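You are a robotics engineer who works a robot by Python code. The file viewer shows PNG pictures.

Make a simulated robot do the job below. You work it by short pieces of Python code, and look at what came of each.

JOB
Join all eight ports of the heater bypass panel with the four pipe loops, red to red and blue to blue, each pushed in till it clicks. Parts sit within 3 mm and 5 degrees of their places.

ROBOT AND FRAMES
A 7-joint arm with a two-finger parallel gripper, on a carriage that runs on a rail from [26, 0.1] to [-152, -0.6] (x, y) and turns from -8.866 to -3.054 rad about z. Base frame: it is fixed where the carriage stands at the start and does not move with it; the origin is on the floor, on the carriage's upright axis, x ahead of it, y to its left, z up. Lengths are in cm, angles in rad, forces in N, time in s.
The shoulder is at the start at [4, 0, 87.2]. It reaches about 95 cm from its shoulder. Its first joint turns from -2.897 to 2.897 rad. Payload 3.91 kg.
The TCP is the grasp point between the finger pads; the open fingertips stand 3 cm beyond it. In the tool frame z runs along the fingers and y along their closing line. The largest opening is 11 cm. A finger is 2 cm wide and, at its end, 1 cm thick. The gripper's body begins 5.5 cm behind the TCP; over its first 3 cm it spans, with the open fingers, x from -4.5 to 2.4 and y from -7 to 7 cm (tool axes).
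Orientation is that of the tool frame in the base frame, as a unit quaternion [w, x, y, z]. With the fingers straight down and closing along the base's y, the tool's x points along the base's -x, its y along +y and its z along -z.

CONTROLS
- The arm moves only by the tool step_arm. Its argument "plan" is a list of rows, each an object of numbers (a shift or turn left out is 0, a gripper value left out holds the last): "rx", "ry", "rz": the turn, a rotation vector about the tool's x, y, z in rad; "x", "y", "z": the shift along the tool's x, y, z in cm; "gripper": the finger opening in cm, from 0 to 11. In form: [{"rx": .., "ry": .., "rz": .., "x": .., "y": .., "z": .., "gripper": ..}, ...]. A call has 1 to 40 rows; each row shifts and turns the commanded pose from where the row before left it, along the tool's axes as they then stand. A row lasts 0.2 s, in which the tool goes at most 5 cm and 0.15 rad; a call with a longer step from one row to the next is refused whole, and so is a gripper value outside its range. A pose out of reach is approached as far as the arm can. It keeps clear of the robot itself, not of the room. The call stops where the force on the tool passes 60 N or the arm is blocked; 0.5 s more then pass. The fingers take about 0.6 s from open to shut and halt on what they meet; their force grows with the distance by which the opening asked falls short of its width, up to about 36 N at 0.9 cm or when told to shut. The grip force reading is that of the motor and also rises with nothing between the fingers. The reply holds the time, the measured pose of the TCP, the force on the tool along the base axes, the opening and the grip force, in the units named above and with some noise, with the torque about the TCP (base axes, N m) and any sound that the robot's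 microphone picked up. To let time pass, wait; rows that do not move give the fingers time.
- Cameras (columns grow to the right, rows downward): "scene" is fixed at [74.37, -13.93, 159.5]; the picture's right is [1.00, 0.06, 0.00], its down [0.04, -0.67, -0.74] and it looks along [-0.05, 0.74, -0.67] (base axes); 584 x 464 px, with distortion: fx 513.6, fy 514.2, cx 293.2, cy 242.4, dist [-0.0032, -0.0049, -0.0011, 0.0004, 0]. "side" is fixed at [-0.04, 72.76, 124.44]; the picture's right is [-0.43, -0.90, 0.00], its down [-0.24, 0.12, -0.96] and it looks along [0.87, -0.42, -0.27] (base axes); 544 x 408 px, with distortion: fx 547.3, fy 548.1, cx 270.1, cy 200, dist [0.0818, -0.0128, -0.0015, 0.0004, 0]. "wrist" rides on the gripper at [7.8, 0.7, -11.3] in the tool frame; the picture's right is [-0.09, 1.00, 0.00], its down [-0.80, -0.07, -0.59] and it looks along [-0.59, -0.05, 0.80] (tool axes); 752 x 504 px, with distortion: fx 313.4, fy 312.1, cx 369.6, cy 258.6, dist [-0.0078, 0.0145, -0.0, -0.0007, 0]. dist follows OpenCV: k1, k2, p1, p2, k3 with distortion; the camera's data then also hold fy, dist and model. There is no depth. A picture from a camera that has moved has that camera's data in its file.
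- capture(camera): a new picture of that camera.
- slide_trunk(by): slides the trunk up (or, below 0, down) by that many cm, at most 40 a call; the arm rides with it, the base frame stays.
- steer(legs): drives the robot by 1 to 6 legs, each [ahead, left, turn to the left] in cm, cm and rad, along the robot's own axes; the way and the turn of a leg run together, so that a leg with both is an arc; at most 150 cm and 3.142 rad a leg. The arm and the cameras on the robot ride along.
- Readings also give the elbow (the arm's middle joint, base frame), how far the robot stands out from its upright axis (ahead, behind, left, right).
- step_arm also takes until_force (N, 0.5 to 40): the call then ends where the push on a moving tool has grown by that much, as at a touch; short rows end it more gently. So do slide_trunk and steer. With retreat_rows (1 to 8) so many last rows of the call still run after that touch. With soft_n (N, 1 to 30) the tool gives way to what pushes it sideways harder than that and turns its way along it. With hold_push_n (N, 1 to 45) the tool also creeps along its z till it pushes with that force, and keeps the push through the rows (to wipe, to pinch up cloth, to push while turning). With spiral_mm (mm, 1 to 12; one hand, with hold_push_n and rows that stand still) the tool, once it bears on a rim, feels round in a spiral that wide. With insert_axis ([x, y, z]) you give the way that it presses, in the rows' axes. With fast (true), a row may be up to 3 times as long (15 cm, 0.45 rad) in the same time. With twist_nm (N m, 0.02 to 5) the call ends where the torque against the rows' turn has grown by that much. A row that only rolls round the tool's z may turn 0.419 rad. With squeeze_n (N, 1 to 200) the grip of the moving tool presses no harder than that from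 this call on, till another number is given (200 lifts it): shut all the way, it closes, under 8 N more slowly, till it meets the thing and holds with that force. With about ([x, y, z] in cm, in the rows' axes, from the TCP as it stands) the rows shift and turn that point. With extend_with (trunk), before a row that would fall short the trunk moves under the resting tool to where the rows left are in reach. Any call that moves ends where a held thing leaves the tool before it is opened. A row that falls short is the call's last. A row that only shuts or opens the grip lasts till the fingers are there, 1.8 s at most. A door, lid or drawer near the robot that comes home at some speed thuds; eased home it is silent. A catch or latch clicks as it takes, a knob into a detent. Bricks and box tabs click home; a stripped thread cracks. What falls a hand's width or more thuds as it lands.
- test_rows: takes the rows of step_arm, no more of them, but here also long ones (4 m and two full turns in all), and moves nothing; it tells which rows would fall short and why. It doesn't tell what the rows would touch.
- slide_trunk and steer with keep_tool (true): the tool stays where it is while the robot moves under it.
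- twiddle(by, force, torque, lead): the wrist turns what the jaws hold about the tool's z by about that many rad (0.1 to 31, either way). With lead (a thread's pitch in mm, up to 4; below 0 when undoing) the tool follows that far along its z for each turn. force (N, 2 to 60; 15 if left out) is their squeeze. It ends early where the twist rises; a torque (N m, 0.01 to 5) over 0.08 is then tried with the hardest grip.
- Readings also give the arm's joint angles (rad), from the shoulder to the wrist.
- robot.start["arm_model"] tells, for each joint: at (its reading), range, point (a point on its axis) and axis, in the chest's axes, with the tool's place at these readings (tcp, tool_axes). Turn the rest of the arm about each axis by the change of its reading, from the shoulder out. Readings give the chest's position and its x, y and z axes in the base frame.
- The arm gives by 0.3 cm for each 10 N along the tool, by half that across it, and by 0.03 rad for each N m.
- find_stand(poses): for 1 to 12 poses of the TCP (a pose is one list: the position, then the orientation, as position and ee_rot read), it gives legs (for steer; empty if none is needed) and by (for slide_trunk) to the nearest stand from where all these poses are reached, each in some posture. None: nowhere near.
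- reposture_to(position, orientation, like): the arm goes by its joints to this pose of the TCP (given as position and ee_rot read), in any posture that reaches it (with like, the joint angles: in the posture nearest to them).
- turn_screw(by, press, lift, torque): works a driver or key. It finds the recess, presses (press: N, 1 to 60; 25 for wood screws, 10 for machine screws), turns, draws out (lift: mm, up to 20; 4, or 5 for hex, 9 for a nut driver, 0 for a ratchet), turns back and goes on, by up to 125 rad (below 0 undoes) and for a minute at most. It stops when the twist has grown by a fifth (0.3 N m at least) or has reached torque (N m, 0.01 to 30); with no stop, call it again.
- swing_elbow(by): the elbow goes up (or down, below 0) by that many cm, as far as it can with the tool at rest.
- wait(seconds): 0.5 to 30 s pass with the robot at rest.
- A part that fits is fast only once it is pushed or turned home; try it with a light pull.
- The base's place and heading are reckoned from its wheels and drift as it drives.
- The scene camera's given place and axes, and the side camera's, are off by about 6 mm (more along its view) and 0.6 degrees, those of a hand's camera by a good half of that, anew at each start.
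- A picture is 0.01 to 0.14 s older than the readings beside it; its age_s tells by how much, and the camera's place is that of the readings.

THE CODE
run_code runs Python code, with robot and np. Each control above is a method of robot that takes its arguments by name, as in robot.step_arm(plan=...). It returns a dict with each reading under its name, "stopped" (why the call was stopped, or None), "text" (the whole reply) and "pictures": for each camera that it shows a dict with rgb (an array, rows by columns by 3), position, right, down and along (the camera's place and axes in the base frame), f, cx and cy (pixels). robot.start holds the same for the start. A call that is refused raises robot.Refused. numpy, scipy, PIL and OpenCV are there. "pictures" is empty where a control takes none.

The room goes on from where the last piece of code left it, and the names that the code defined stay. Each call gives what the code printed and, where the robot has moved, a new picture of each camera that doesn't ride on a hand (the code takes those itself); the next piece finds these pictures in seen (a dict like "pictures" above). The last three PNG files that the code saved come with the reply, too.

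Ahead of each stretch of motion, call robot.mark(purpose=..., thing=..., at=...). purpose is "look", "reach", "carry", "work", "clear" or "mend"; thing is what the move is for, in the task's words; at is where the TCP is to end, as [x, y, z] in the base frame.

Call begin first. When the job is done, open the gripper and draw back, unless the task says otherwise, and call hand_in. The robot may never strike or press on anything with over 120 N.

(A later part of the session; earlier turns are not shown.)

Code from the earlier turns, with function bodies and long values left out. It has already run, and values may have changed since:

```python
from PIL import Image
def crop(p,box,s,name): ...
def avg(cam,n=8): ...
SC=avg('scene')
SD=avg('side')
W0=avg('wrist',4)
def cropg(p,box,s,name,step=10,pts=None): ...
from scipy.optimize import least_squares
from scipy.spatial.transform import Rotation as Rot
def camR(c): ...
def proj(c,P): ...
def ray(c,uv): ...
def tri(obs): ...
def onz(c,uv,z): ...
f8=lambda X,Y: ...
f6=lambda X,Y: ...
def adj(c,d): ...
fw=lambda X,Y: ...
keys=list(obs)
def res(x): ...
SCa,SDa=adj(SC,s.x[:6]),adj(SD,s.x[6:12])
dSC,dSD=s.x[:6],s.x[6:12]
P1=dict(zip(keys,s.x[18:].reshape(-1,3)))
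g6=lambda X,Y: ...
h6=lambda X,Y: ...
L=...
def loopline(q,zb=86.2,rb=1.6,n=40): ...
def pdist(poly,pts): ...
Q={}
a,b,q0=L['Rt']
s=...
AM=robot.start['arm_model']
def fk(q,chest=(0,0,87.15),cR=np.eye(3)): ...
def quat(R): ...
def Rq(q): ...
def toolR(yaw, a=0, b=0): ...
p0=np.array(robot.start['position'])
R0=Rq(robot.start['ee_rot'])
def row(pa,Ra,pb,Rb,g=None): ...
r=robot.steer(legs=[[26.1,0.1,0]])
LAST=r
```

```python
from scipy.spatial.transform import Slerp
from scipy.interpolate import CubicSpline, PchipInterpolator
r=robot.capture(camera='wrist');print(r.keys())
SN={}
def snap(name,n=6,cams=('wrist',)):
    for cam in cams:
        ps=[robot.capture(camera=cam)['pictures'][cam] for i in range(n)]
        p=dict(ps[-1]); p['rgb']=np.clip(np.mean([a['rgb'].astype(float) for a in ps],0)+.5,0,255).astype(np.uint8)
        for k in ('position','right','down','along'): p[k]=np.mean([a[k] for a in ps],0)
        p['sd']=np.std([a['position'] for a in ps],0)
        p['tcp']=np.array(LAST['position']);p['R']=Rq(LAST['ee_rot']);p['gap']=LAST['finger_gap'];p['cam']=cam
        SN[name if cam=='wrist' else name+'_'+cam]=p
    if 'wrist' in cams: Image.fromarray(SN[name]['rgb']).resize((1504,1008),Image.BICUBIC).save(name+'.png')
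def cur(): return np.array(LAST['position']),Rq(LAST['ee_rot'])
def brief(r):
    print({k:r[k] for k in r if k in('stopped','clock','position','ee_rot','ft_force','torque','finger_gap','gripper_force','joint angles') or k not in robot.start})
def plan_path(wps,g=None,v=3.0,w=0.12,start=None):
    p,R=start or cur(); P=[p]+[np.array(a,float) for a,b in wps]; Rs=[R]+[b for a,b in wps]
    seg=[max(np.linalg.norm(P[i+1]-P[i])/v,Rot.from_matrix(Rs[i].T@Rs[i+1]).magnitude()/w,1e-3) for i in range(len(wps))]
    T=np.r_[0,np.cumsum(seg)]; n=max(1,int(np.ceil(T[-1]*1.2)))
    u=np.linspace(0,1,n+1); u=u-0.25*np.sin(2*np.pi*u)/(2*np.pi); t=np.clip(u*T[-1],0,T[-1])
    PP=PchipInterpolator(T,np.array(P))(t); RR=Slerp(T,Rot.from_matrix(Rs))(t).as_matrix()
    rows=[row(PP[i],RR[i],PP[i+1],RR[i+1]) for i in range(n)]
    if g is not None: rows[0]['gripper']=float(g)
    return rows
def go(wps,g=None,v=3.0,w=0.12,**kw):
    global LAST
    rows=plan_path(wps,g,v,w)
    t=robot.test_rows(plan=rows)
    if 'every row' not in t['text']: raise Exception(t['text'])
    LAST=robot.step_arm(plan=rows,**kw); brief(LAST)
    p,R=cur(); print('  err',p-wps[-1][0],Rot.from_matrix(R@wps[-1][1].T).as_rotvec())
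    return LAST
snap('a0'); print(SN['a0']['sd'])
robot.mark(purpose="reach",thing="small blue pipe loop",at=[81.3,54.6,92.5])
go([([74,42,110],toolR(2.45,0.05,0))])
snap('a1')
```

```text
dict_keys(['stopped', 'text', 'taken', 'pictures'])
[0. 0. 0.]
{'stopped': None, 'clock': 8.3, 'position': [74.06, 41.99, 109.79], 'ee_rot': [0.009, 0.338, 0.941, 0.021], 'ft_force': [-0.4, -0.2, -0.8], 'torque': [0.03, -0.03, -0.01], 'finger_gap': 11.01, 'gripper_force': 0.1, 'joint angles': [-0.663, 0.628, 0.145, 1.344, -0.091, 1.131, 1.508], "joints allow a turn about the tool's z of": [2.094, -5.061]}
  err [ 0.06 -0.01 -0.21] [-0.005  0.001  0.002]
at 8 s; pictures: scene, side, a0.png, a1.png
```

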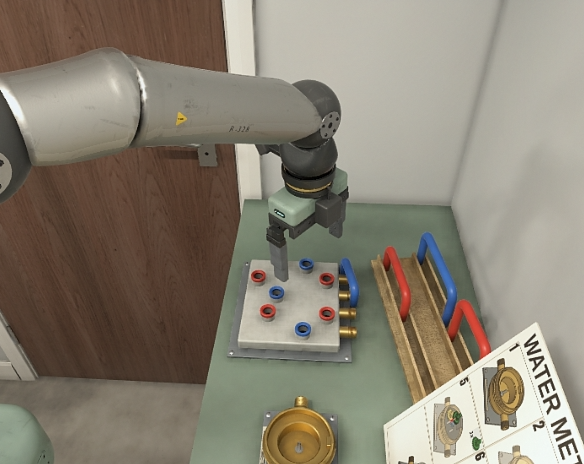

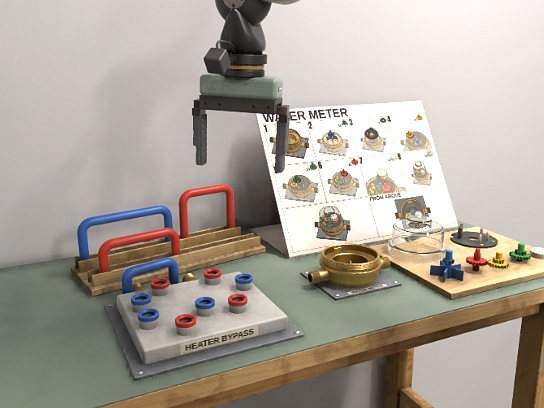

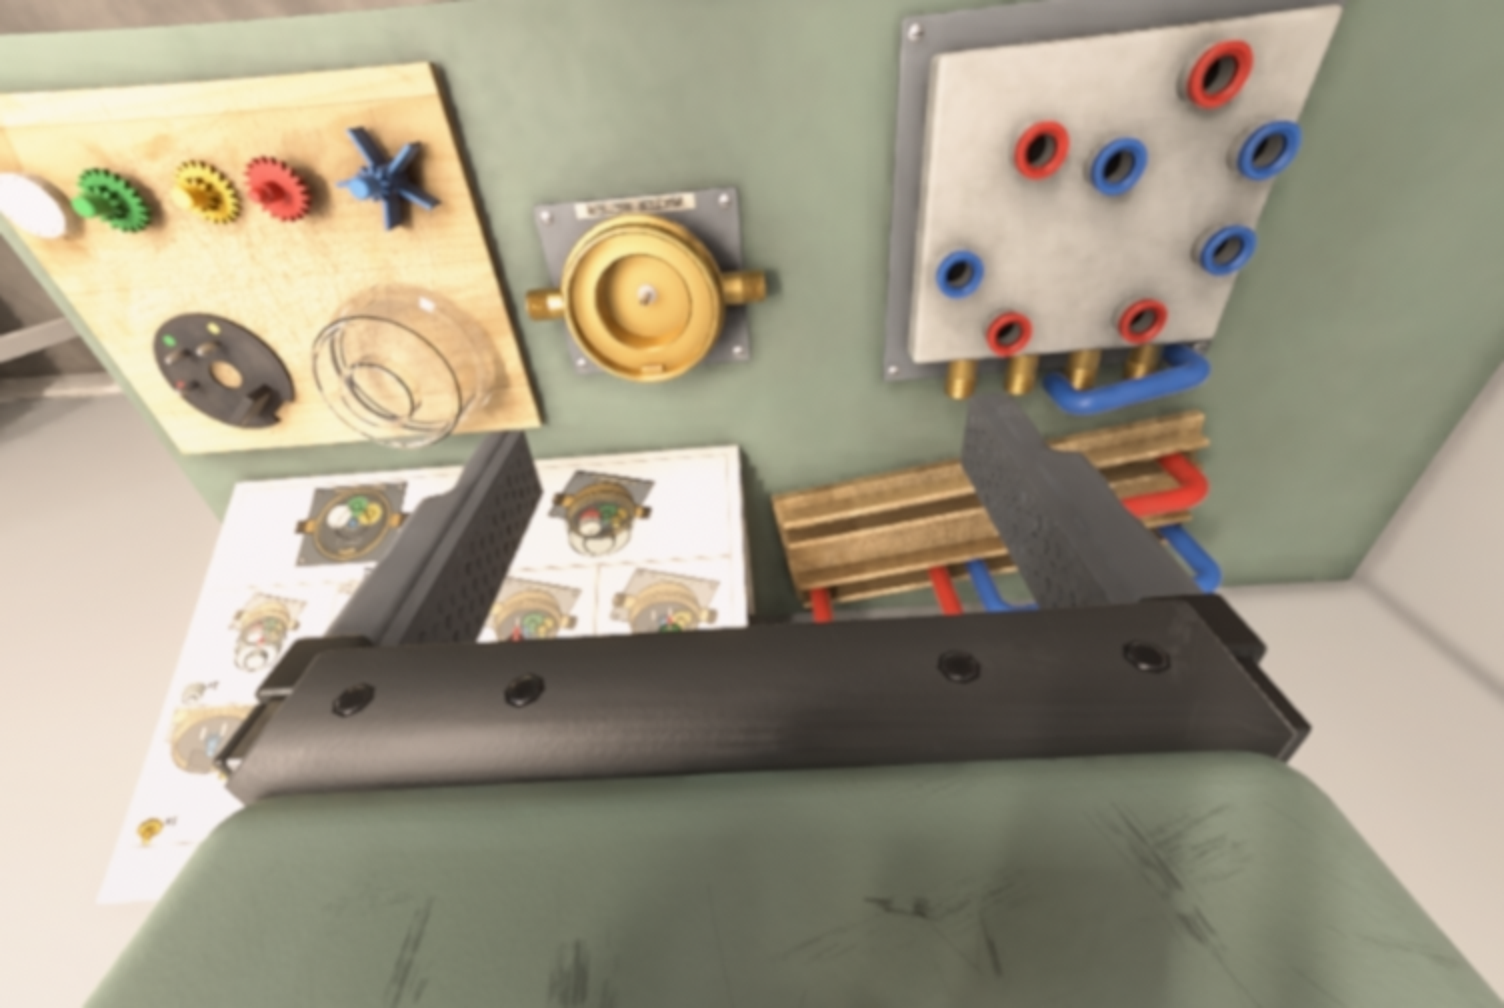

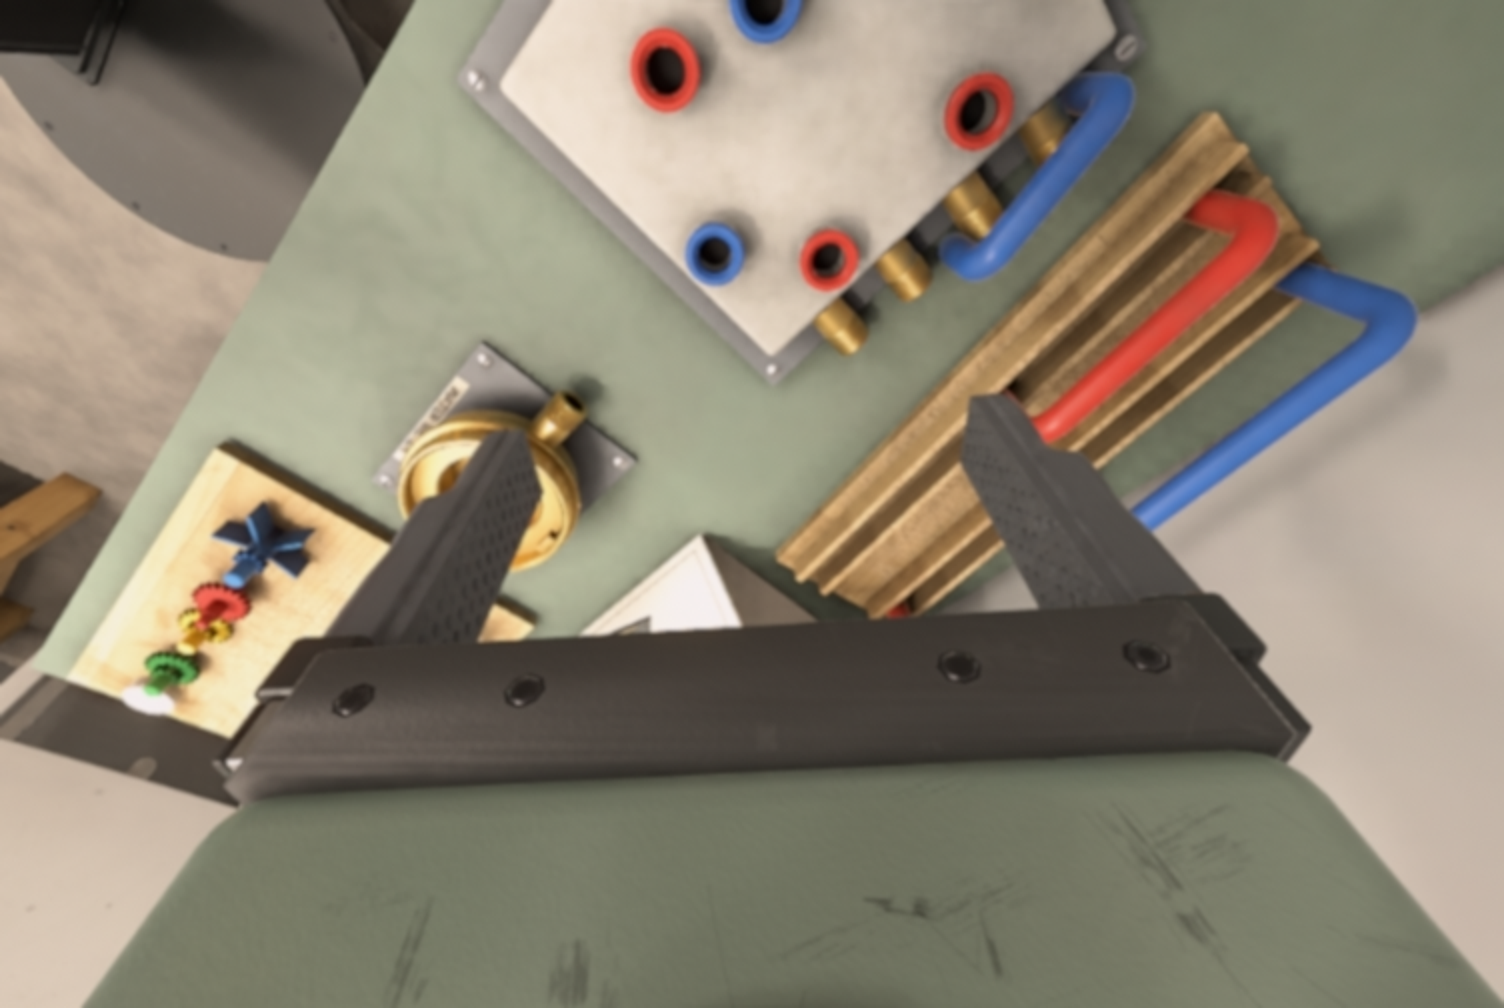

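```python
go([([78.8,52.5,101.5],toolR(1.807,0.17,0))],g=4.5)
snap('a2')
for k in ['a0','a1','a2']:
    c=SN[k]; print(k,c['R'].T@(c['position']-c['tcp']),(camR(c)@c['R']).ravel())
print(R0.T@(W0['position']-p0),(camR(W0)@R0).ravel())
```

```text
{'stopped': None, 'clock': 10.1, 'position': [78.76, 52.56, 101.86], 'ee_rot': [0.05, 0.619, 0.781, 0.068], 'ft_force': [0.2, -0.5, 1.0], 'torque': [-0.02, 0.03, 0.06], 'finger_gap': 4.49, 'gripper_force': 0.1, 'joint angles': [-0.867, 0.974, -0.052, 0.937, -0.056, 1.091, 2.204], "joints allow a turn about the tool's z of": [1.047, -5.585]}
  err [-0.04  0.06  0.36] [ 0.006  0.002 -0.005]
a0 [  7.68   0.77 -11.24] [-0.086  0.996 -0.    -0.801 -0.07  -0.595 -0.593 -0.051  0.804]
a1 [  7.908   0.699 -11.392] [-0.089  0.996  0.    -0.802 -0.071 -0.593 -0.591 -0.053  0.805]
a2 [  7.889   0.72  -11.312] [-0.085  0.996 -0.    -0.801 -0.069 -0.595 -0.593 -0.051  0.803]
[  7.872   0.754 -11.39 ] [-0.085  0.996  0.001 -0.801 -0.068 -0.595 -0.593 -0.051  0.804]
at 10 s; pictures: scene, side, a2.png
```

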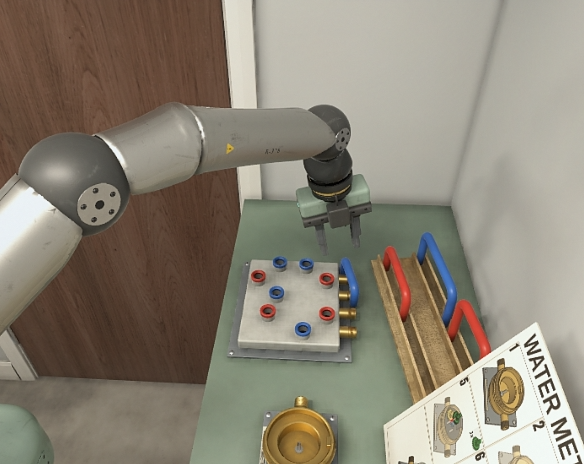

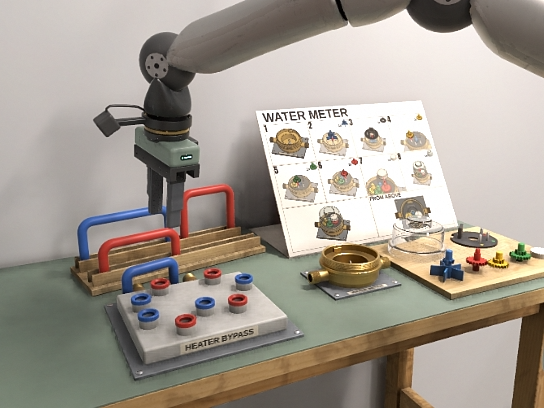

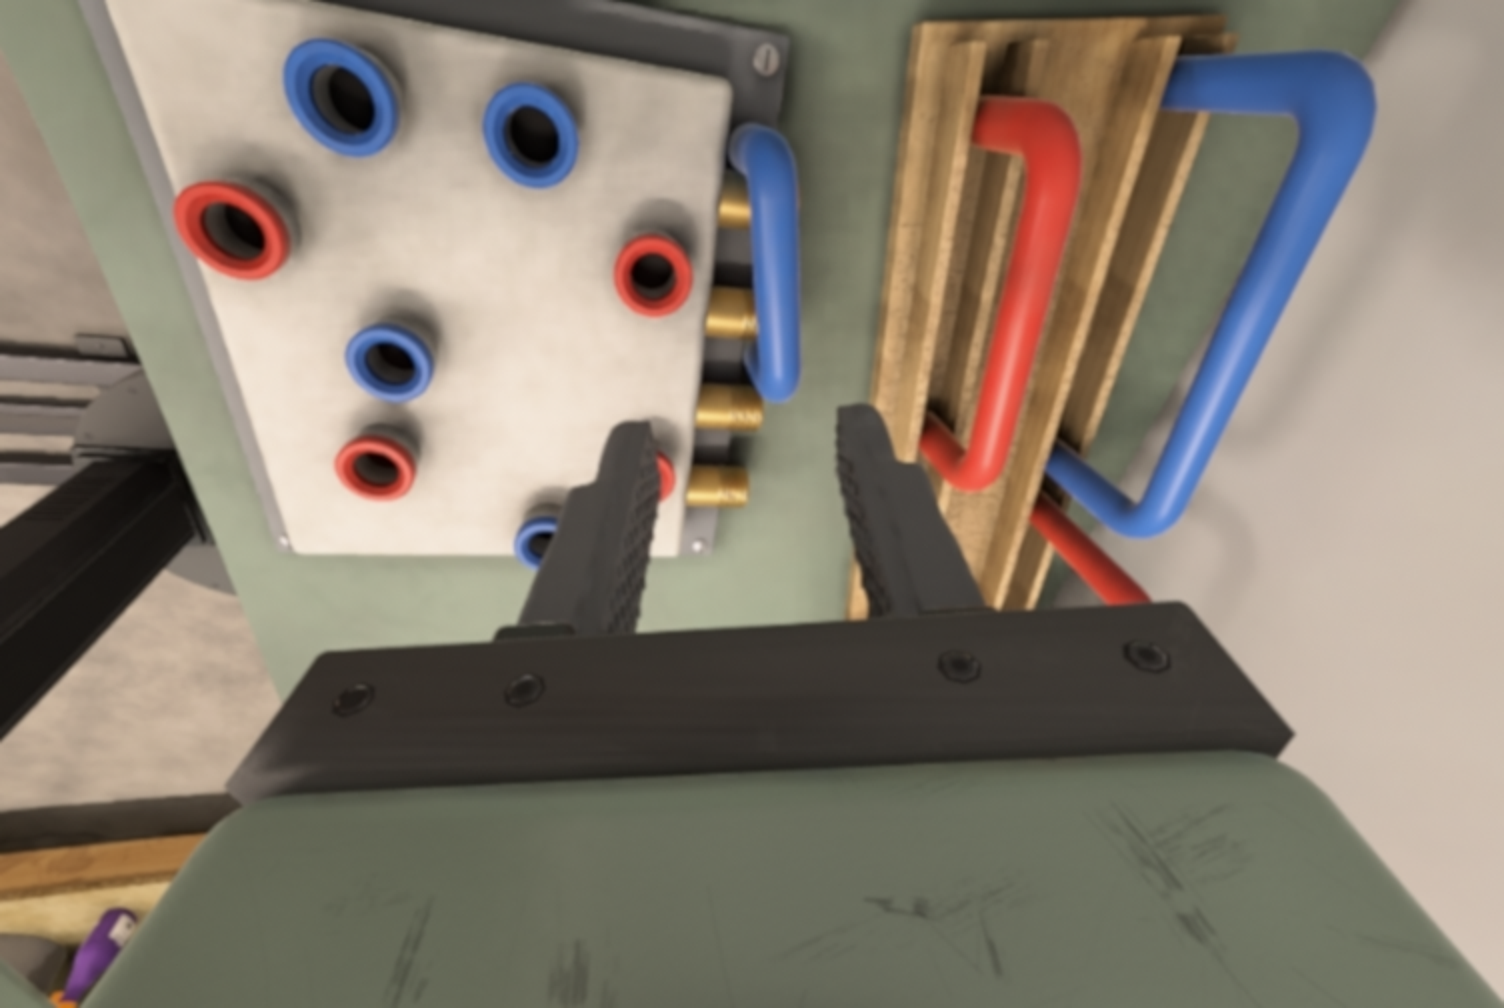

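```python
from scipy.ndimage import map_coordinates, gaussian_filter1d
from scipy.spatial import ConvexHull
SC['cam']='scene';SD['cam']='side';SN['SC']=SC;SN['SD']=SD
def chroma(c,col):
    im=c['rgb'].astype(float)
    return im[...,0]-1.6*im[...,1]+.6*im[...,2] if col=='R' else im[...,2]-im[...,0]
def edges(c,col,pts,nrm,rng=4,thr=None):
    ch=chroma(c,col); t=np.arange(-rng-3,rng+3.01,.25); out=[]
    H,W=ch.shape; thr=thr or (55 if col=='R' else 40)
    for p,n in zip(pts,nrm):
        xy=p+t[:,None]*n
        if xy.min()<0 or xy[:,0].max()>W-1 or xy[:,1].max()>H-1: continue
        v=map_coordinates(ch,[xy[:,1],xy[:,0]],order=1); g=-gaussian_filter1d(v,2,order=1)
        m=np.abs(t)<=rng; i=np.argmax(np.where(m,g,-1e9))
        if abs(t[i])>=rng: continue
        vi,vo=v[i-9],v[i+9]
        if vi-vo<thr or vo>.4*vi or vi<thr: continue
        h=(vi+vo)/2; sg=v[i-9:i+10]; j=np.argmax(sg<h); tt=t[i-9+j-1]+.25*(sg[j-1]-h)/(sg[j-1]-sg[j])
        out.append(p+tt*n)
    return np.array(out).reshape(-1,2)
TH=np.linspace(0,2*np.pi,72,endpoint=False); CIR=np.c_[np.cos(TH),np.sin(TH),0*TH]
def ringhull(c,P,r,th):
    uv=proj(c,np.r_[P+r*CIR,P+r*CIR-[0,0,th]]); return uv,ConvexHull(uv)
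def ringres(c,P,r,th,e):
    uv,h=ringhull(c,P,r,th); return (e@h.equations[:,:2].T+h.equations[:,2]).max(1)
def adjl(c,d):
    c=dict(c);R=camR(c); c['position']=c['position']+R.T@d[:3]
    c['right'],c['down'],c['along']=Rot.from_rotvec(d[3:]).as_matrix().T@R; return c
CAL={'wrist':np.zeros(6),'scene':dSC.copy(),'side':dSD.copy()}
def C(n,cal=None):
    c=SN[n];d=(cal or CAL)[c['cam']]
    return adjl(c,d) if c['cam']=='wrist' else adj(c,d)
def ringedges(n,k,P,recentre=True):
    c=C(n);uv,h=ringhull(c,P,1.33,.45); ctr=uv.mean(0); rad=np.linalg.norm(uv-ctr,axis=1).max(); sh=np.zeros(2)
    ch=chroma(c,k[0]); yy,xx=np.mgrid[:ch.shape[0],:ch.shape[1]]
    for it in range(4 if recentre else 0):
        m=(ch>40)&(np.hypot(xx-ctr[0]-sh[0],yy-ctr[1]-sh[1])<rad+3)
        sh=np.array([(xx[m].min()+xx[m].max())/2,(yy[m].min()+yy[m].max())/2])-ctr
    mid=uv[h.simplices].mean(1)+sh
    return edges(c,k[0],mid,h.equations[:,:2],rng=2.5)
PK=keys[:8]
vis={'SC':PK,'SD':PK,'a0':PK,'a1':['R3','R2','R4','B4'],'a2':['B1','B2','B3','R1','R2','R3']}
RE={(n,k):ringedges(n,k,P1[k],n[0]!='S') for n in vis for k in vis[n]}
def solve_ports(pose_sd=(.03,.001)):
    wn=sorted({n for n,k in RE if SN[n]['cam']=='wrist'})
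    def unpack(x):
        cal={'wrist':x[:6],'scene':x[6:12],'side':x[12:18]}
        P={k:np.r_[x[18+2*i:20+2*i],x[34]] for i,k in enumerate(PK)}
        return cal,P,x[35],x[36],x[37],dict(zip(wn,x[38:].reshape(-1,6)))
    def res(x,det=False):
        cal,P,r,th,b,dp=unpack(x); cs={n:C(n,cal) for n in {n for n,k in RE}}
        for n in wn: cs[n]=adjl(cs[n],dp[n])
        o={nk:ringres(cs[nk[0]],P[nk[1]],r,th,e)-b for nk,e in RE.items() if len(e)}
        if det: return o
        sg=np.array([.45]*3+[.007]*3)
        return np.r_[np.concatenate(list(o.values()))/.7,x[:6]/sg/.55,x[6:12]/sg/1.3,x[12:18]/sg/1.3,(x[38:].reshape(-1,6)/np.repeat(pose_sd,3)).ravel()]
    x0=np.r_[CAL['wrist'],CAL['scene'],CAL['side'],np.array([P1[k][:2] for k in PK]).ravel(),89.45,1.33,.45,0,np.zeros(6*len(wn))]
    s=least_squares(res,x0,loss='soft_l1',x_scale='jac',max_nfev=30)
    sd=np.sqrt(np.diag(np.linalg.inv(s.jac.T@s.jac)))
    cal,P,r,th,b,dp=unpack(s.x); o=res(s.x,True)
    print(cal,r,th,b);print('sd',sd[:6],sd[18:20],sd[34]);print(dp)
    for n in {n for n,k in o}: print(n,np.concatenate([v for nk,v in o.items() if nk[0]==n]).std().round(2),end='; ')
    print()
    for k in PK: print(k,P[k])
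    for a,b_ in [('B1','B3'),('R1','R2'),('B2','B4'),('R3','R4')]:
        d=P[a]-P[b_];print(a,b_,np.linalg.norm(d).round(3),np.arctan2(d[1],d[0]).round(4))
    return cal,P,dp
CAL,PT,DP=solve_ports()
cropg(SN['a2'],(70,0,420,290),4,'d.png',20,np.concatenate([e for nk,e in RE.items() if nk[0]=='a2']))
```

```text
{'wrist': array([ 0.035, -0.167, -0.124, -0.002,  0.003, -0.001]), 'scene': array([ 0.597,  1.217, -0.068,  0.001, -0.002, -0.007]), 'side': array([ 1.508, -0.28 ,  0.469,  0.004,  0.006, -0.003])} 1.325508376573127 0.42097771446968335 0.35584733286901316
sd [0.147 0.19  0.228 0.002 0.002 0.003] [0.158 0.134] 0.3156750884005144
{'a0': array([-0.007, -0.003, -0.017,  0.002,  0.   ,  0.   ]), 'a1': array([ 0.022,  0.002,  0.016, -0.001,  0.001,  0.   ]), 'a2': array([-0.011, -0.   , -0.001, -0.001, -0.001, -0.001])}
a1 0.17; SD 0.35; a2 0.34; SC 0.09; a0 0.2; 
B1 [68.386 58.287 90.153]
B2 [73.528 58.106 90.153]
B3 [68.401 50.371 90.153]
B4 [73.546 42.266 90.153]
R1 [64.629 54.318 90.153]
R2 [77.488 54.342 90.153]
R3 [67.22  45.923 90.153]
R4 [77.612 45.93  90.153]
B1 B3 7.917 1.5727
R1 R2 12.859 -3.1397
B2 B4 15.84 1.5719
R3 R4 10.391 -3.1409
at 10 s; pictures: d.png
```

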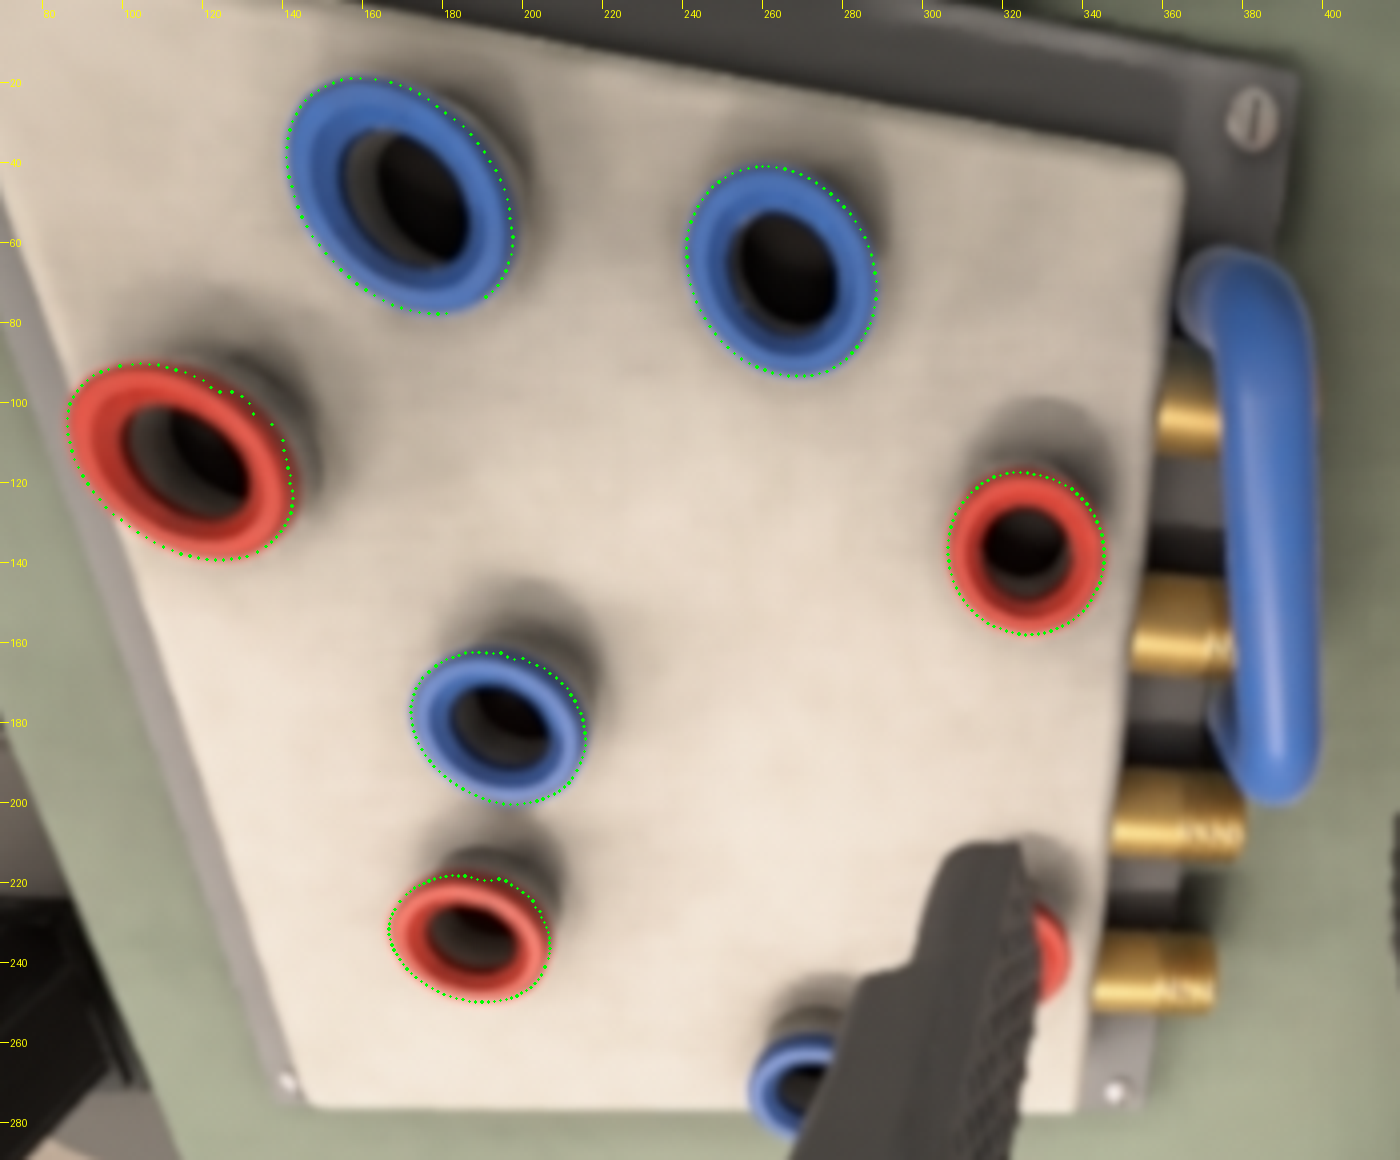

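```python
TC_p=np.mean([SN[k]['R'].T@(SN[k]['position']-SN[k]['tcp']) for k in ['a0','a1','a2']]+[R0.T@(W0['position']-p0)],0)
TC_p=np.clip(TC_p,[7.77,.67,-11.33],[7.83,.73,-11.27])
TC_R=Rot.from_matrix([camR(SN[k])@SN[k]['R'] for k in ['a0','a1','a2']]+[camR(W0)@R0]).mean().as_matrix()
print(TC_p,TC_R)
WT=dict(W0);WT['position']=TC_p;WT['right'],WT['down'],WT['along']=TC_R
def fingerpts(g): return np.array([[x,s*g/2,z] for s in(-1,1) for x in(-1,1) for z in np.arange(-3,3.1,.25)])
cropg(SN['a1'],(160,200,300,360),7,'d1.png',10,proj(WT,fingerpts(11)))
cropg(SN['a1'],(455,185,595,345),7,'d2.png',10,proj(WT,fingerpts(11)))
cropg(SN['a2'],(270,190,480,325),6,'d3.png',10,proj(WT,fingerpts(4.5)))
```

```text
[  7.83   0.73 -11.33] [[-0.086  0.996  0.   ]
 [-0.801 -0.069 -0.594]
 [-0.592 -0.052  0.804]]
at 10 s; pictures: d1.png, d2.png, d3.png
```

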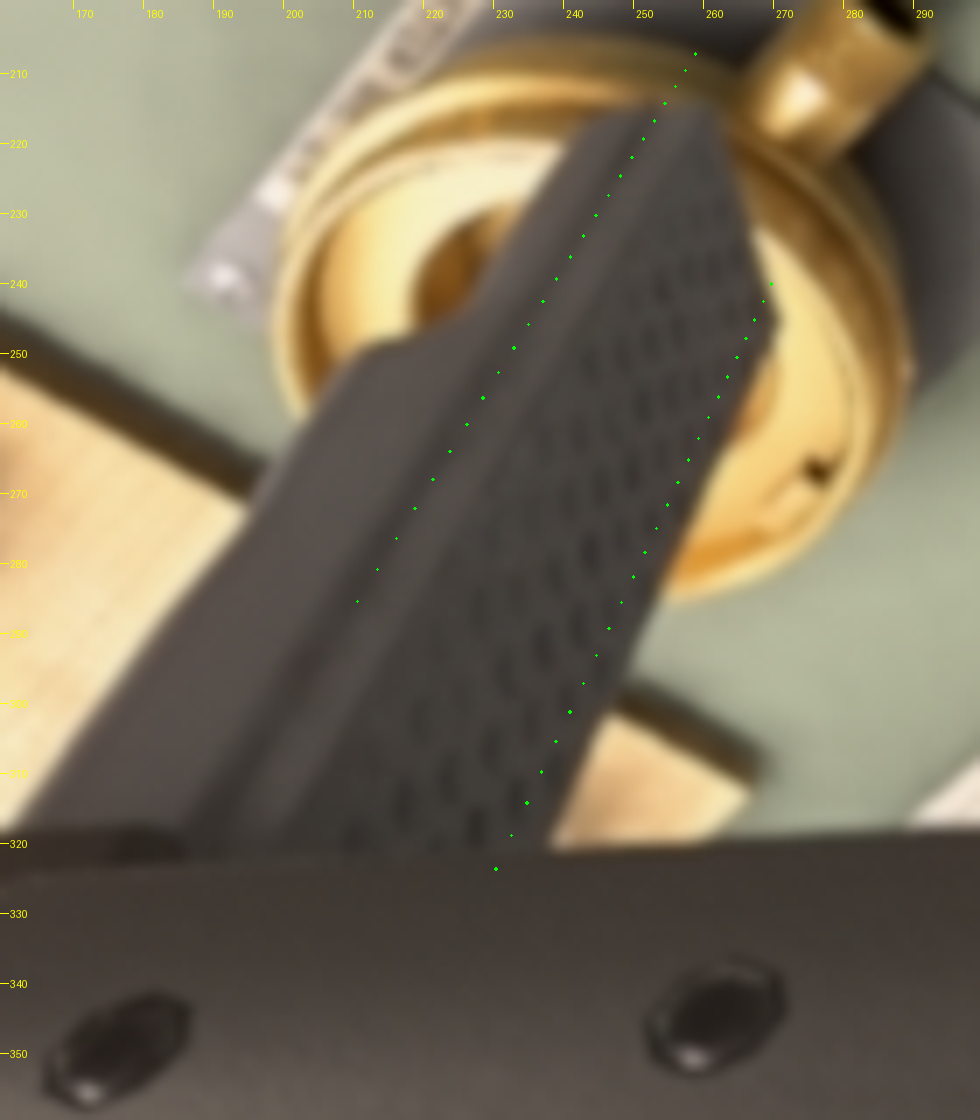

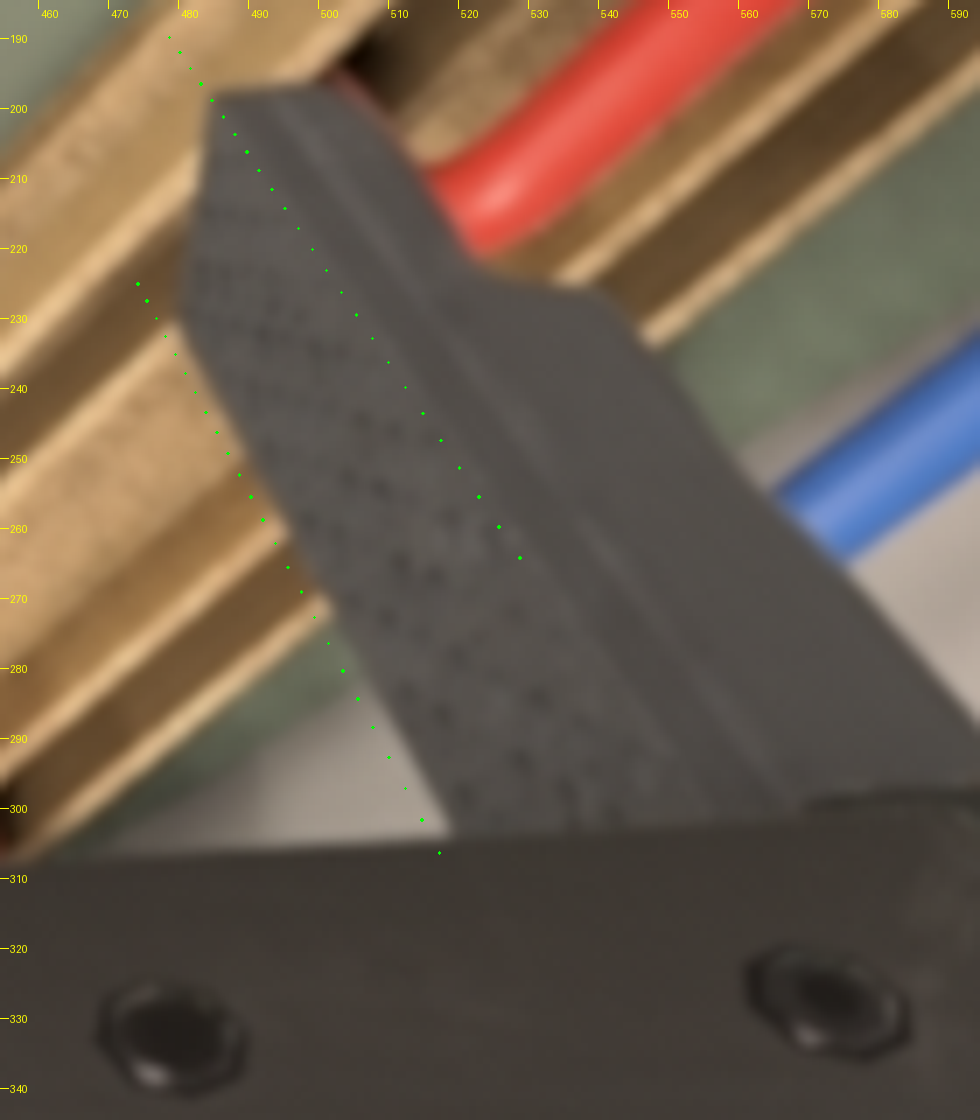

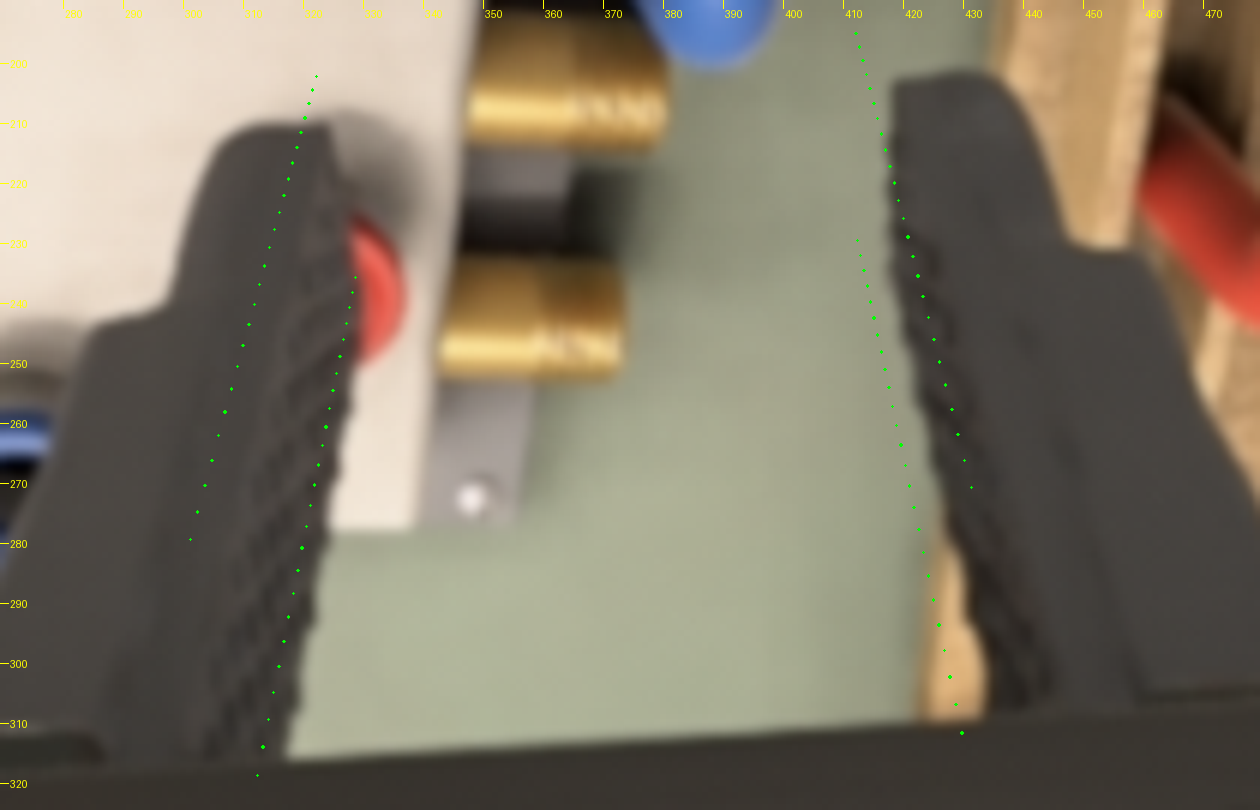

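```python
e1=lambda X,Y:(160+X/7-.5,200+Y/7-.5); e2=lambda X,Y:(455+X/7-.5,185+Y/7-.5); e3=lambda X,Y:(270+X/6-.5,190+Y/6-.5)
FC=[((1,-5.5),e1(712,100)),((-1,-5.5),e1(781,322)),((1,5.5),e2(207,91)),((-1,5.5),e2(177,320)),((1,-2.25),e3(329,121)),((1,2.25),e3(892,78))]
FE=[(-5.5,e1(552,845)),(-5.5,e1(665,595)),(5.5,e2(452,830)),(5.5,e2(335,608)),(-2.25,e3(290,745)),(2.25,e3(990,690)),(-2.25,e3(332,505)),(2.25,e3(938,490))]
SCR=[(e1(118,1050),e2(828,1002)),(e1(716,1016),e2(173,1038))]
def fingerres(d,f):
    c=adjl(WT,d); zt,hw,dy,sx,sz,y1,y2=f; r=[]
    for (x,y),uv in FC: r+=list((proj(c,[x*hw,y+np.sign(y)*dy,zt])[0]-uv)/.5)
    for y,uv in FE:
        a,b=proj(c,[[-hw,y+np.sign(y)*dy,3],[-hw,y+np.sign(y)*dy,-3]]); t=(b-a)/np.linalg.norm(b-a); v=uv-a; r.append((t[0]*v[1]-t[1]*v[0])/.5)
    for (a,b),y in zip(SCR,(y1,y2)): r+=list((proj(c,[[sx,-y,sz],[sx,y,sz]])-[a,b]).ravel()/.7)
    return np.r_[r,(zt-2.8)/.3,(hw-1)/.05,dy/.03,(sx-2.2)/.5]
s=least_squares(lambda x:np.r_[fingerres(x[:6],x[6:]),x[:3]/.25,x[3:6]/.004],[0]*6+[2.7,1,0,2,-6,5,2.7]);print(s.x,s.cost,s.fun)
PAIRS={'Bs':('B1','B3',8),'Rm':('R1','R2',13),'Bl':('B2','B4',16),'Rt':('R3','R4',10.5)}
def solve_ports(pose_sd=(.05,.0015),span_sd=.03,fing=1):
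    wn=sorted({n for n,k in RE if SN[n]['cam']=='wrist'})
    def unpack(x):
        cal={'wrist':x[:6],'scene':x[6:12],'side':x[12:18]}
        P={k:np.r_[x[18+2*i:20+2*i],x[34]] for i,k in enumerate(PK)}
        return cal,P,x[35],x[36],x[37],dict(zip(wn,x[45:].reshape(-1,6)))
    def res(x,det=False):
        cal,P,r,th,b,dp=unpack(x); cs={n:C(n,cal) for n in {n for n,k in RE}}
        for n in wn: cs[n]=adjl(cs[n],dp[n])
        o={nk:ringres(cs[nk[0]],P[nk[1]],r,th,e)-b for nk,e in RE.items() if len(e)}
        if det: return o
        sg=np.array([.45]*3+[.007]*3)
        return np.r_[np.concatenate(list(o.values()))/1.0,x[:6]/sg/.55,x[6:12]/sg/1.2,x[12:18]/sg/1.2,(x[45:].reshape(-1,6)/np.repeat(pose_sd,3)).ravel(),
           fingerres(x[:6],x[38:45])*fing,[(np.linalg.norm(P[a]-P[b_])-l)/span_sd for a,b_,l in PAIRS.values()]]
    x0=np.r_[CAL['wrist'],CAL['scene'],CAL['side'],np.array([PT[k][:2] for k in PK]).ravel(),PT['B1'][2],1.33,.45,0,2.7,1,0,2,-6,5,2.7,np.zeros(6*len(wn))]
    s=least_squares(res,x0,x_scale='jac',max_nfev=30)
    sd=np.sqrt(np.diag(np.linalg.inv(s.jac.T@s.jac)))
    cal,P,r,th,b,dp=unpack(s.x); o=res(s.x,True)
    print(s.cost,cal,r,th,b,s.x[38:45]);print('sd',sd[:6],sd[18:20],sd[34]);print(dp)
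    for n in {n for n,k in o}: print(n,np.concatenate([v for nk,v in o.items() if nk[0]==n]).std().round(2),end='; ')
    print()
    for a,b_,l in PAIRS.values():
        d=P[a]-P[b_];print(a,b_,P[a],P[b_],np.linalg.norm(d).round(3),np.arctan2(d[1],d[0]).round(4))
    return cal,P,dp
solve_ports(span_sd=3);print()
CAL,PT,DP=solve_ports()
```

```text
[-0.239 -0.202 -0.125 -0.     0.002 -0.     2.769  0.957  0.069  2.209 -6.521  4.67   2.564] 8.932307650370545 [ 0.064  1.131  0.793 -0.049  0.932 -0.594 -0.16   0.596  1.025 -0.451 -0.642 -0.399 -0.662 -0.931  0.362 -0.66   0.205 -1.183  0.487  0.497  0.07
  0.358  0.021 -0.421 -0.025  0.354 -0.057 -0.257 -0.102 -0.86   2.291  0.017 -0.955 -0.809 -0.501 -0.116  0.613 -0.12 ]
101.42841363911575 {'wrist': array([-0.279, -0.272, -0.043, -0.   ,  0.005, -0.002]), 'scene': array([ 0.458,  0.618, -0.023,  0.002, -0.002, -0.006]), 'side': array([ 0.723, -0.216,  0.316,  0.004,  0.006, -0.002])} 1.3363135651232911 0.4203461220636669 0.3480712072519674 [ 2.896  0.958  0.073  2.376 -6.541  4.544  2.495]
sd [0.025 0.107 0.141 0.002 0.002 0.001] [0.057 0.058] 0.19697781780410237
{'a0': array([-0.013, -0.047, -0.056,  0.003,  0.001, -0.001]), 'a1': array([ 0.035, -0.004,  0.028, -0.001,  0.001,  0.   ]), 'a2': array([ 0.025,  0.013,  0.01 , -0.001,  0.   , -0.001])}
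a1 0.18; SD 0.35; a2 0.35; SC 0.09; a0 0.2; 
B1 B3 [68.129 58.281 89.77 ] [68.162 50.3   89.77 ] 7.981 1.575
R1 R2 [64.354 54.273 89.77 ] [77.311 54.315 89.77 ] 12.957 -3.1384
B2 B4 [73.311 58.105 89.77 ] [73.356 42.141 89.77 ] 15.964 1.5736
R3 R4 [66.982 45.818 89.77 ] [77.444 45.838 89.77 ] 10.461 -3.1396

102.07995018213117 {'wrist': array([-0.28 , -0.288, -0.027,  0.   ,  0.005, -0.002]), 'scene': array([ 0.475,  0.508,  0.043,  0.002, -0.002, -0.006]), 'side': array([ 0.579, -0.162,  0.286,  0.004,  0.006, -0.002])} 1.3395797188280225 0.4212139850432028 0.34480168805938227 [ 2.93   0.958  0.076  2.383 -6.52   4.542  2.493]
sd [0.025 0.106 0.14  0.002 0.002 0.001] [0.057 0.049] 0.1770256856835441
{'a0': array([-0.031, -0.042, -0.069,  0.002,  0.   , -0.001]), 'a1': array([ 0.036, -0.005,  0.03 , -0.001,  0.001,  0.   ]), 'a2': array([ 0.031, -0.008,  0.011, -0.001,  0.   , -0.001])}
a1 0.18; SD 0.35; a2 0.35; SC 0.09; a0 0.2; 
B1 B3 [68.123 58.313 89.677] [68.157 50.315 89.677] 7.998 1.5751
R1 R2 [64.339 54.296 89.677] [77.327 54.338 89.677] 12.988 -3.1384
B2 B4 [73.317 58.136 89.677] [73.362 42.139 89.677] 15.997 1.5736
R3 R4 [66.974 45.824 89.677] [77.461 45.845 89.677] 10.486 -3.1397
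at 10 s; pictures: none, as the robot has not moved
```

```python
def Cd(n):
    c=C(n); return adjl(c,DP[n]) if n in DP else c
def loopR(q): return Rot.from_euler('ZYX',[q[3],q[4],q[5]]).as_matrix()
def loop3(q,H,n=14):
    # q: x,y,z of bar middle, yaw,pitch,lean, span, bend radius, tube radius
    h=q[6]/2;rb=q[7]; t=np.linspace(0,np.pi/2,10)[1:-1]
    a=np.r_[np.full(n,-h),-h+rb-rb*np.cos(t),np.linspace(-h+rb,h-rb,2*n),h-rb+rb*np.sin(t),np.full(n,h)]
    z=np.r_[np.linspace(-H,-rb,n),-rb+rb*np.sin(t),np.zeros(2*n),-rb+rb*np.cos(t),np.linspace(-rb,-H,n)]
    return np.c_[a,0*a,z]@loopR(q).T+q[:3]
def raydist(c,d,poly):
    a=poly[:-1]-c['position'];ab=np.diff(poly,axis=0)
    ad=d@a.T;bd=d@ab.T
    ap=a[None]-ad[...,None]*d[:,None];bp=ab[None]-bd[...,None]*d[:,None]
    t=np.clip(-(ap*bp).sum(2)/((bp*bp).sum(2)+1e-12),0,1); D=np.linalg.norm(ap+t[...,None]*bp,axis=2)
    i=D.argmin(1);k=np.arange(len(d)); return D[k,i],(ad+t*bd)[k,i]
def sil(c,q,H):
    P=loop3(q,H);T=np.gradient(P,axis=0);N=np.cross(T,P-c['position']);N/=np.linalg.norm(N,axis=1)[:,None]
    P2=np.r_[P,P];N=np.r_[N,-N];T=np.r_[T,T]; uv=proj(c,P2+q[8]*N); tt=proj(c,P2+q[8]*N+.01*T)-uv
    n=np.c_[-tt[:,1],tt[:,0]];n/=np.linalg.norm(n,axis=1)[:,None]; n*=np.sign(((uv-proj(c,P2))*n).sum(1))[:,None]
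    ok=raydist(c,ray(c,uv),P)[0]>q[8]*.95
    return uv[ok],n[ok]
def fitloop(k,views,q0,H,prior=(2,2,2,.2,.05,.05,.5,.3,.05),rngs=(6,3,2),show=None,wfix=.5):
    q=np.array(q0,float);q0=q.copy(); cs=[Cd(v) if isinstance(v,str) else v for v in views]
    for rg in rngs:
        E=[edges(c,k[0],*sil(c,q,H),rng=rg if c['cam']=='wrist' else min(rg,3.5)) for c in cs]; Ds=[ray(c,e) if len(e) else None for c,e in zip(cs,E)]
        def parts(q):
            P=loop3(q,H+1);o=[]
            for c,d in zip(cs,Ds):
                if d is None: o.append(np.zeros(0));continue
                D,z=raydist(c,d,P); o.append(((D-q[8])/z*c['f']-.3)*(1 if c['cam']=='wrist' else wfix))
            return o
        s=least_squares(lambda q:np.r_[np.sign(r_:=np.concatenate(parts(q)))*np.sqrt(np.log1p((r_/.6)**2)),(q-q0)/prior],q); q=s.x
    print(k,q,[(len(o),round(float(o.std()),2)) for o in parts(q) if len(o)]); print('   sd',np.sqrt(np.diag(np.linalg.inv(s.jac.T@s.jac))))
    if show is not None:
        c=cs[show];uv=sil(c,q,H)[0];lo=np.maximum(uv.min(0)-25,0).astype(int);hi=np.minimum(uv.max(0)+25,c['rgb'].shape[1::-1]).astype(int)
        cropg(c,(*lo,*hi),int(max(2,min(8,900/max(hi-lo)))),f'fit_{k}.png',20,uv)
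    return q
LQ={};HH={'Bs':4.6,'Rm':5,'Bl':7,'Rt':9}
for k in ['Rt','Bl','Rm','Bs']:
    q=Q[k];LQ[k]=fitloop(k,['a2','a1','a0','SC','SD'],[q[0]-.1,q[1]+.1,q[4]+.2,q[2],0,0,PAIRS[k][2],1.6,.75],HH[k],show=1 if k=='Bs' else 0)
```

```text
Rt [100.112  38.633  96.853   1.731   0.005   0.004  10.518   1.881   0.698] [(20, 0.21), (36, 0.22), (98, 0.11), (137, 0.07)]
   sd [0.034 0.041 0.035 0.006 0.007 0.008 0.034 0.122 0.01 ]
Bl [97.492 54.905 94.764  1.731  0.002  0.005 16.03   1.879  0.713] [(128, 0.21), (93, 0.24), (72, 0.27), (126, 0.14), (124, 0.07)]
   sd [0.027 0.016 0.024 0.002 0.003 0.007 0.02  0.044 0.005]
Rm [90.264 54.245 92.692  1.732  0.003 -0.005 12.989  1.895  0.73 ] [(116, 0.19), (104, 0.23), (57, 0.27), (114, 0.09), (135, 0.06)]
   sd [0.021 0.022 0.028 0.002 0.004 0.008 0.03  0.049 0.004]
Bs [81.583 54.731 90.661  1.785  0.015 -0.006  8.012  1.216  0.744] [(95, 0.34), (97, 0.18), (114, 0.28), (99, 0.13), (116, 0.1)]
   sd [0.01  0.018 0.021 0.002 0.007 0.007 0.022 0.056 0.004]
at 10 s; pictures: fit_Bl.png, fit_Rm.png, fit_Bs.png
```

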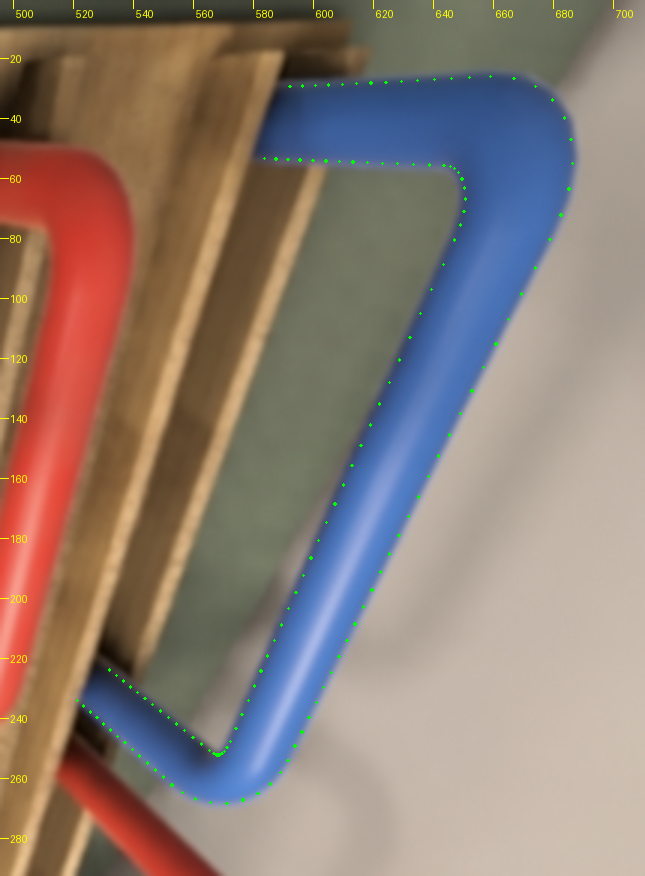

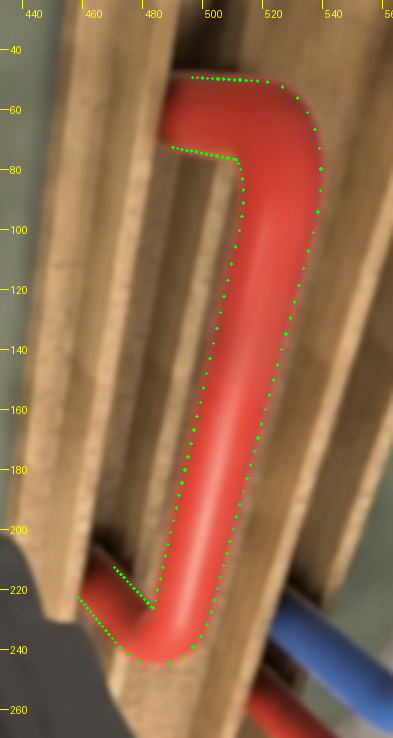

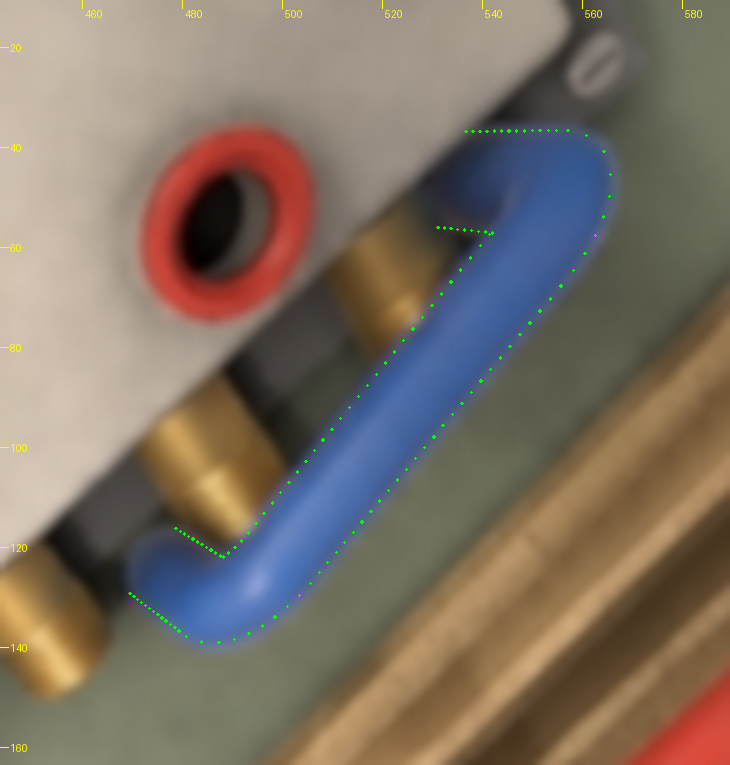

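```python
def tcp_of(c):
    R=camR(c).T@TC_R; return c['position']-R@TC_p,R
for k in ['a0','a1','a2']:
    p,R=tcp_of(SN[k]);print(k,p,SN[k]['tcp'])
print(tcp_of(W0)[0])
def cur(): return tcp_of(robot.capture(camera='wrist')['pictures']['wrist'])
GD=1.6
q=LQ['Bs'];Rg=toolR(q[3],0.17,0);pg=q[:3]-GD*Rg[:,2];print(pg)
print(robot.test_rows(plan=plan_path([(pg+[0,0,3.5],Rg),(pg,Rg),(pg+[0,0,7],Rg)]))['text'])
robot.mark(purpose="reach",thing="small blue pipe loop",at=pg.tolist())
go([(pg+[-.2,0,3.3],Rg)],g=2.8,v=2)
snap('a3');print(cur()[0])
q2=fitloop('Bs',['a3','a2','a1','a0'],q,4.6,show=0)
```

```text
a0 [ 69.675  28.875 118.353] [ 69.52  28.83 118.44]
a1 [ 73.951  42.015 109.835] [ 74.06  41.99 109.79]
a2 [ 78.75   52.605 101.851] [ 78.76  52.56 101.86]
[ 43.753  28.617 118.403]
[81.319 54.674 92.238]
every row is in reach
{'stopped': None, 'clock': 11.4, 'position': [81.17, 54.57, 95.37], 'ee_rot': [0.053, 0.623, 0.778, 0.068], 'ft_force': [-0.7, -0.3, -0.3], 'torque': [-0.01, -0.01, -0.01], 'finger_gap': 2.81, 'gripper_force': 0.1, 'joint angles': [-0.86, 1.173, -0.059, 0.723, -0.051, 1.105, 2.211], "joints allow a turn about the tool's z of": [0.873, -5.411]}
  err [-0.141 -0.056 -0.071] [ 0.002 -0.004  0.009]
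[80.978 54.618 95.467]
Bs [81.417 54.683 90.991  1.788  0.007 -0.064  8.033  1.323  0.734] [(103, 0.67), (91, 1.15), (99, 0.26), (116, 0.38)]
   sd [0.009 0.022 0.024 0.002 0.008 0.005 0.025 0.076 0.004]
at 11 s; pictures: scene, side, a3.png, fit_Bs.png
```

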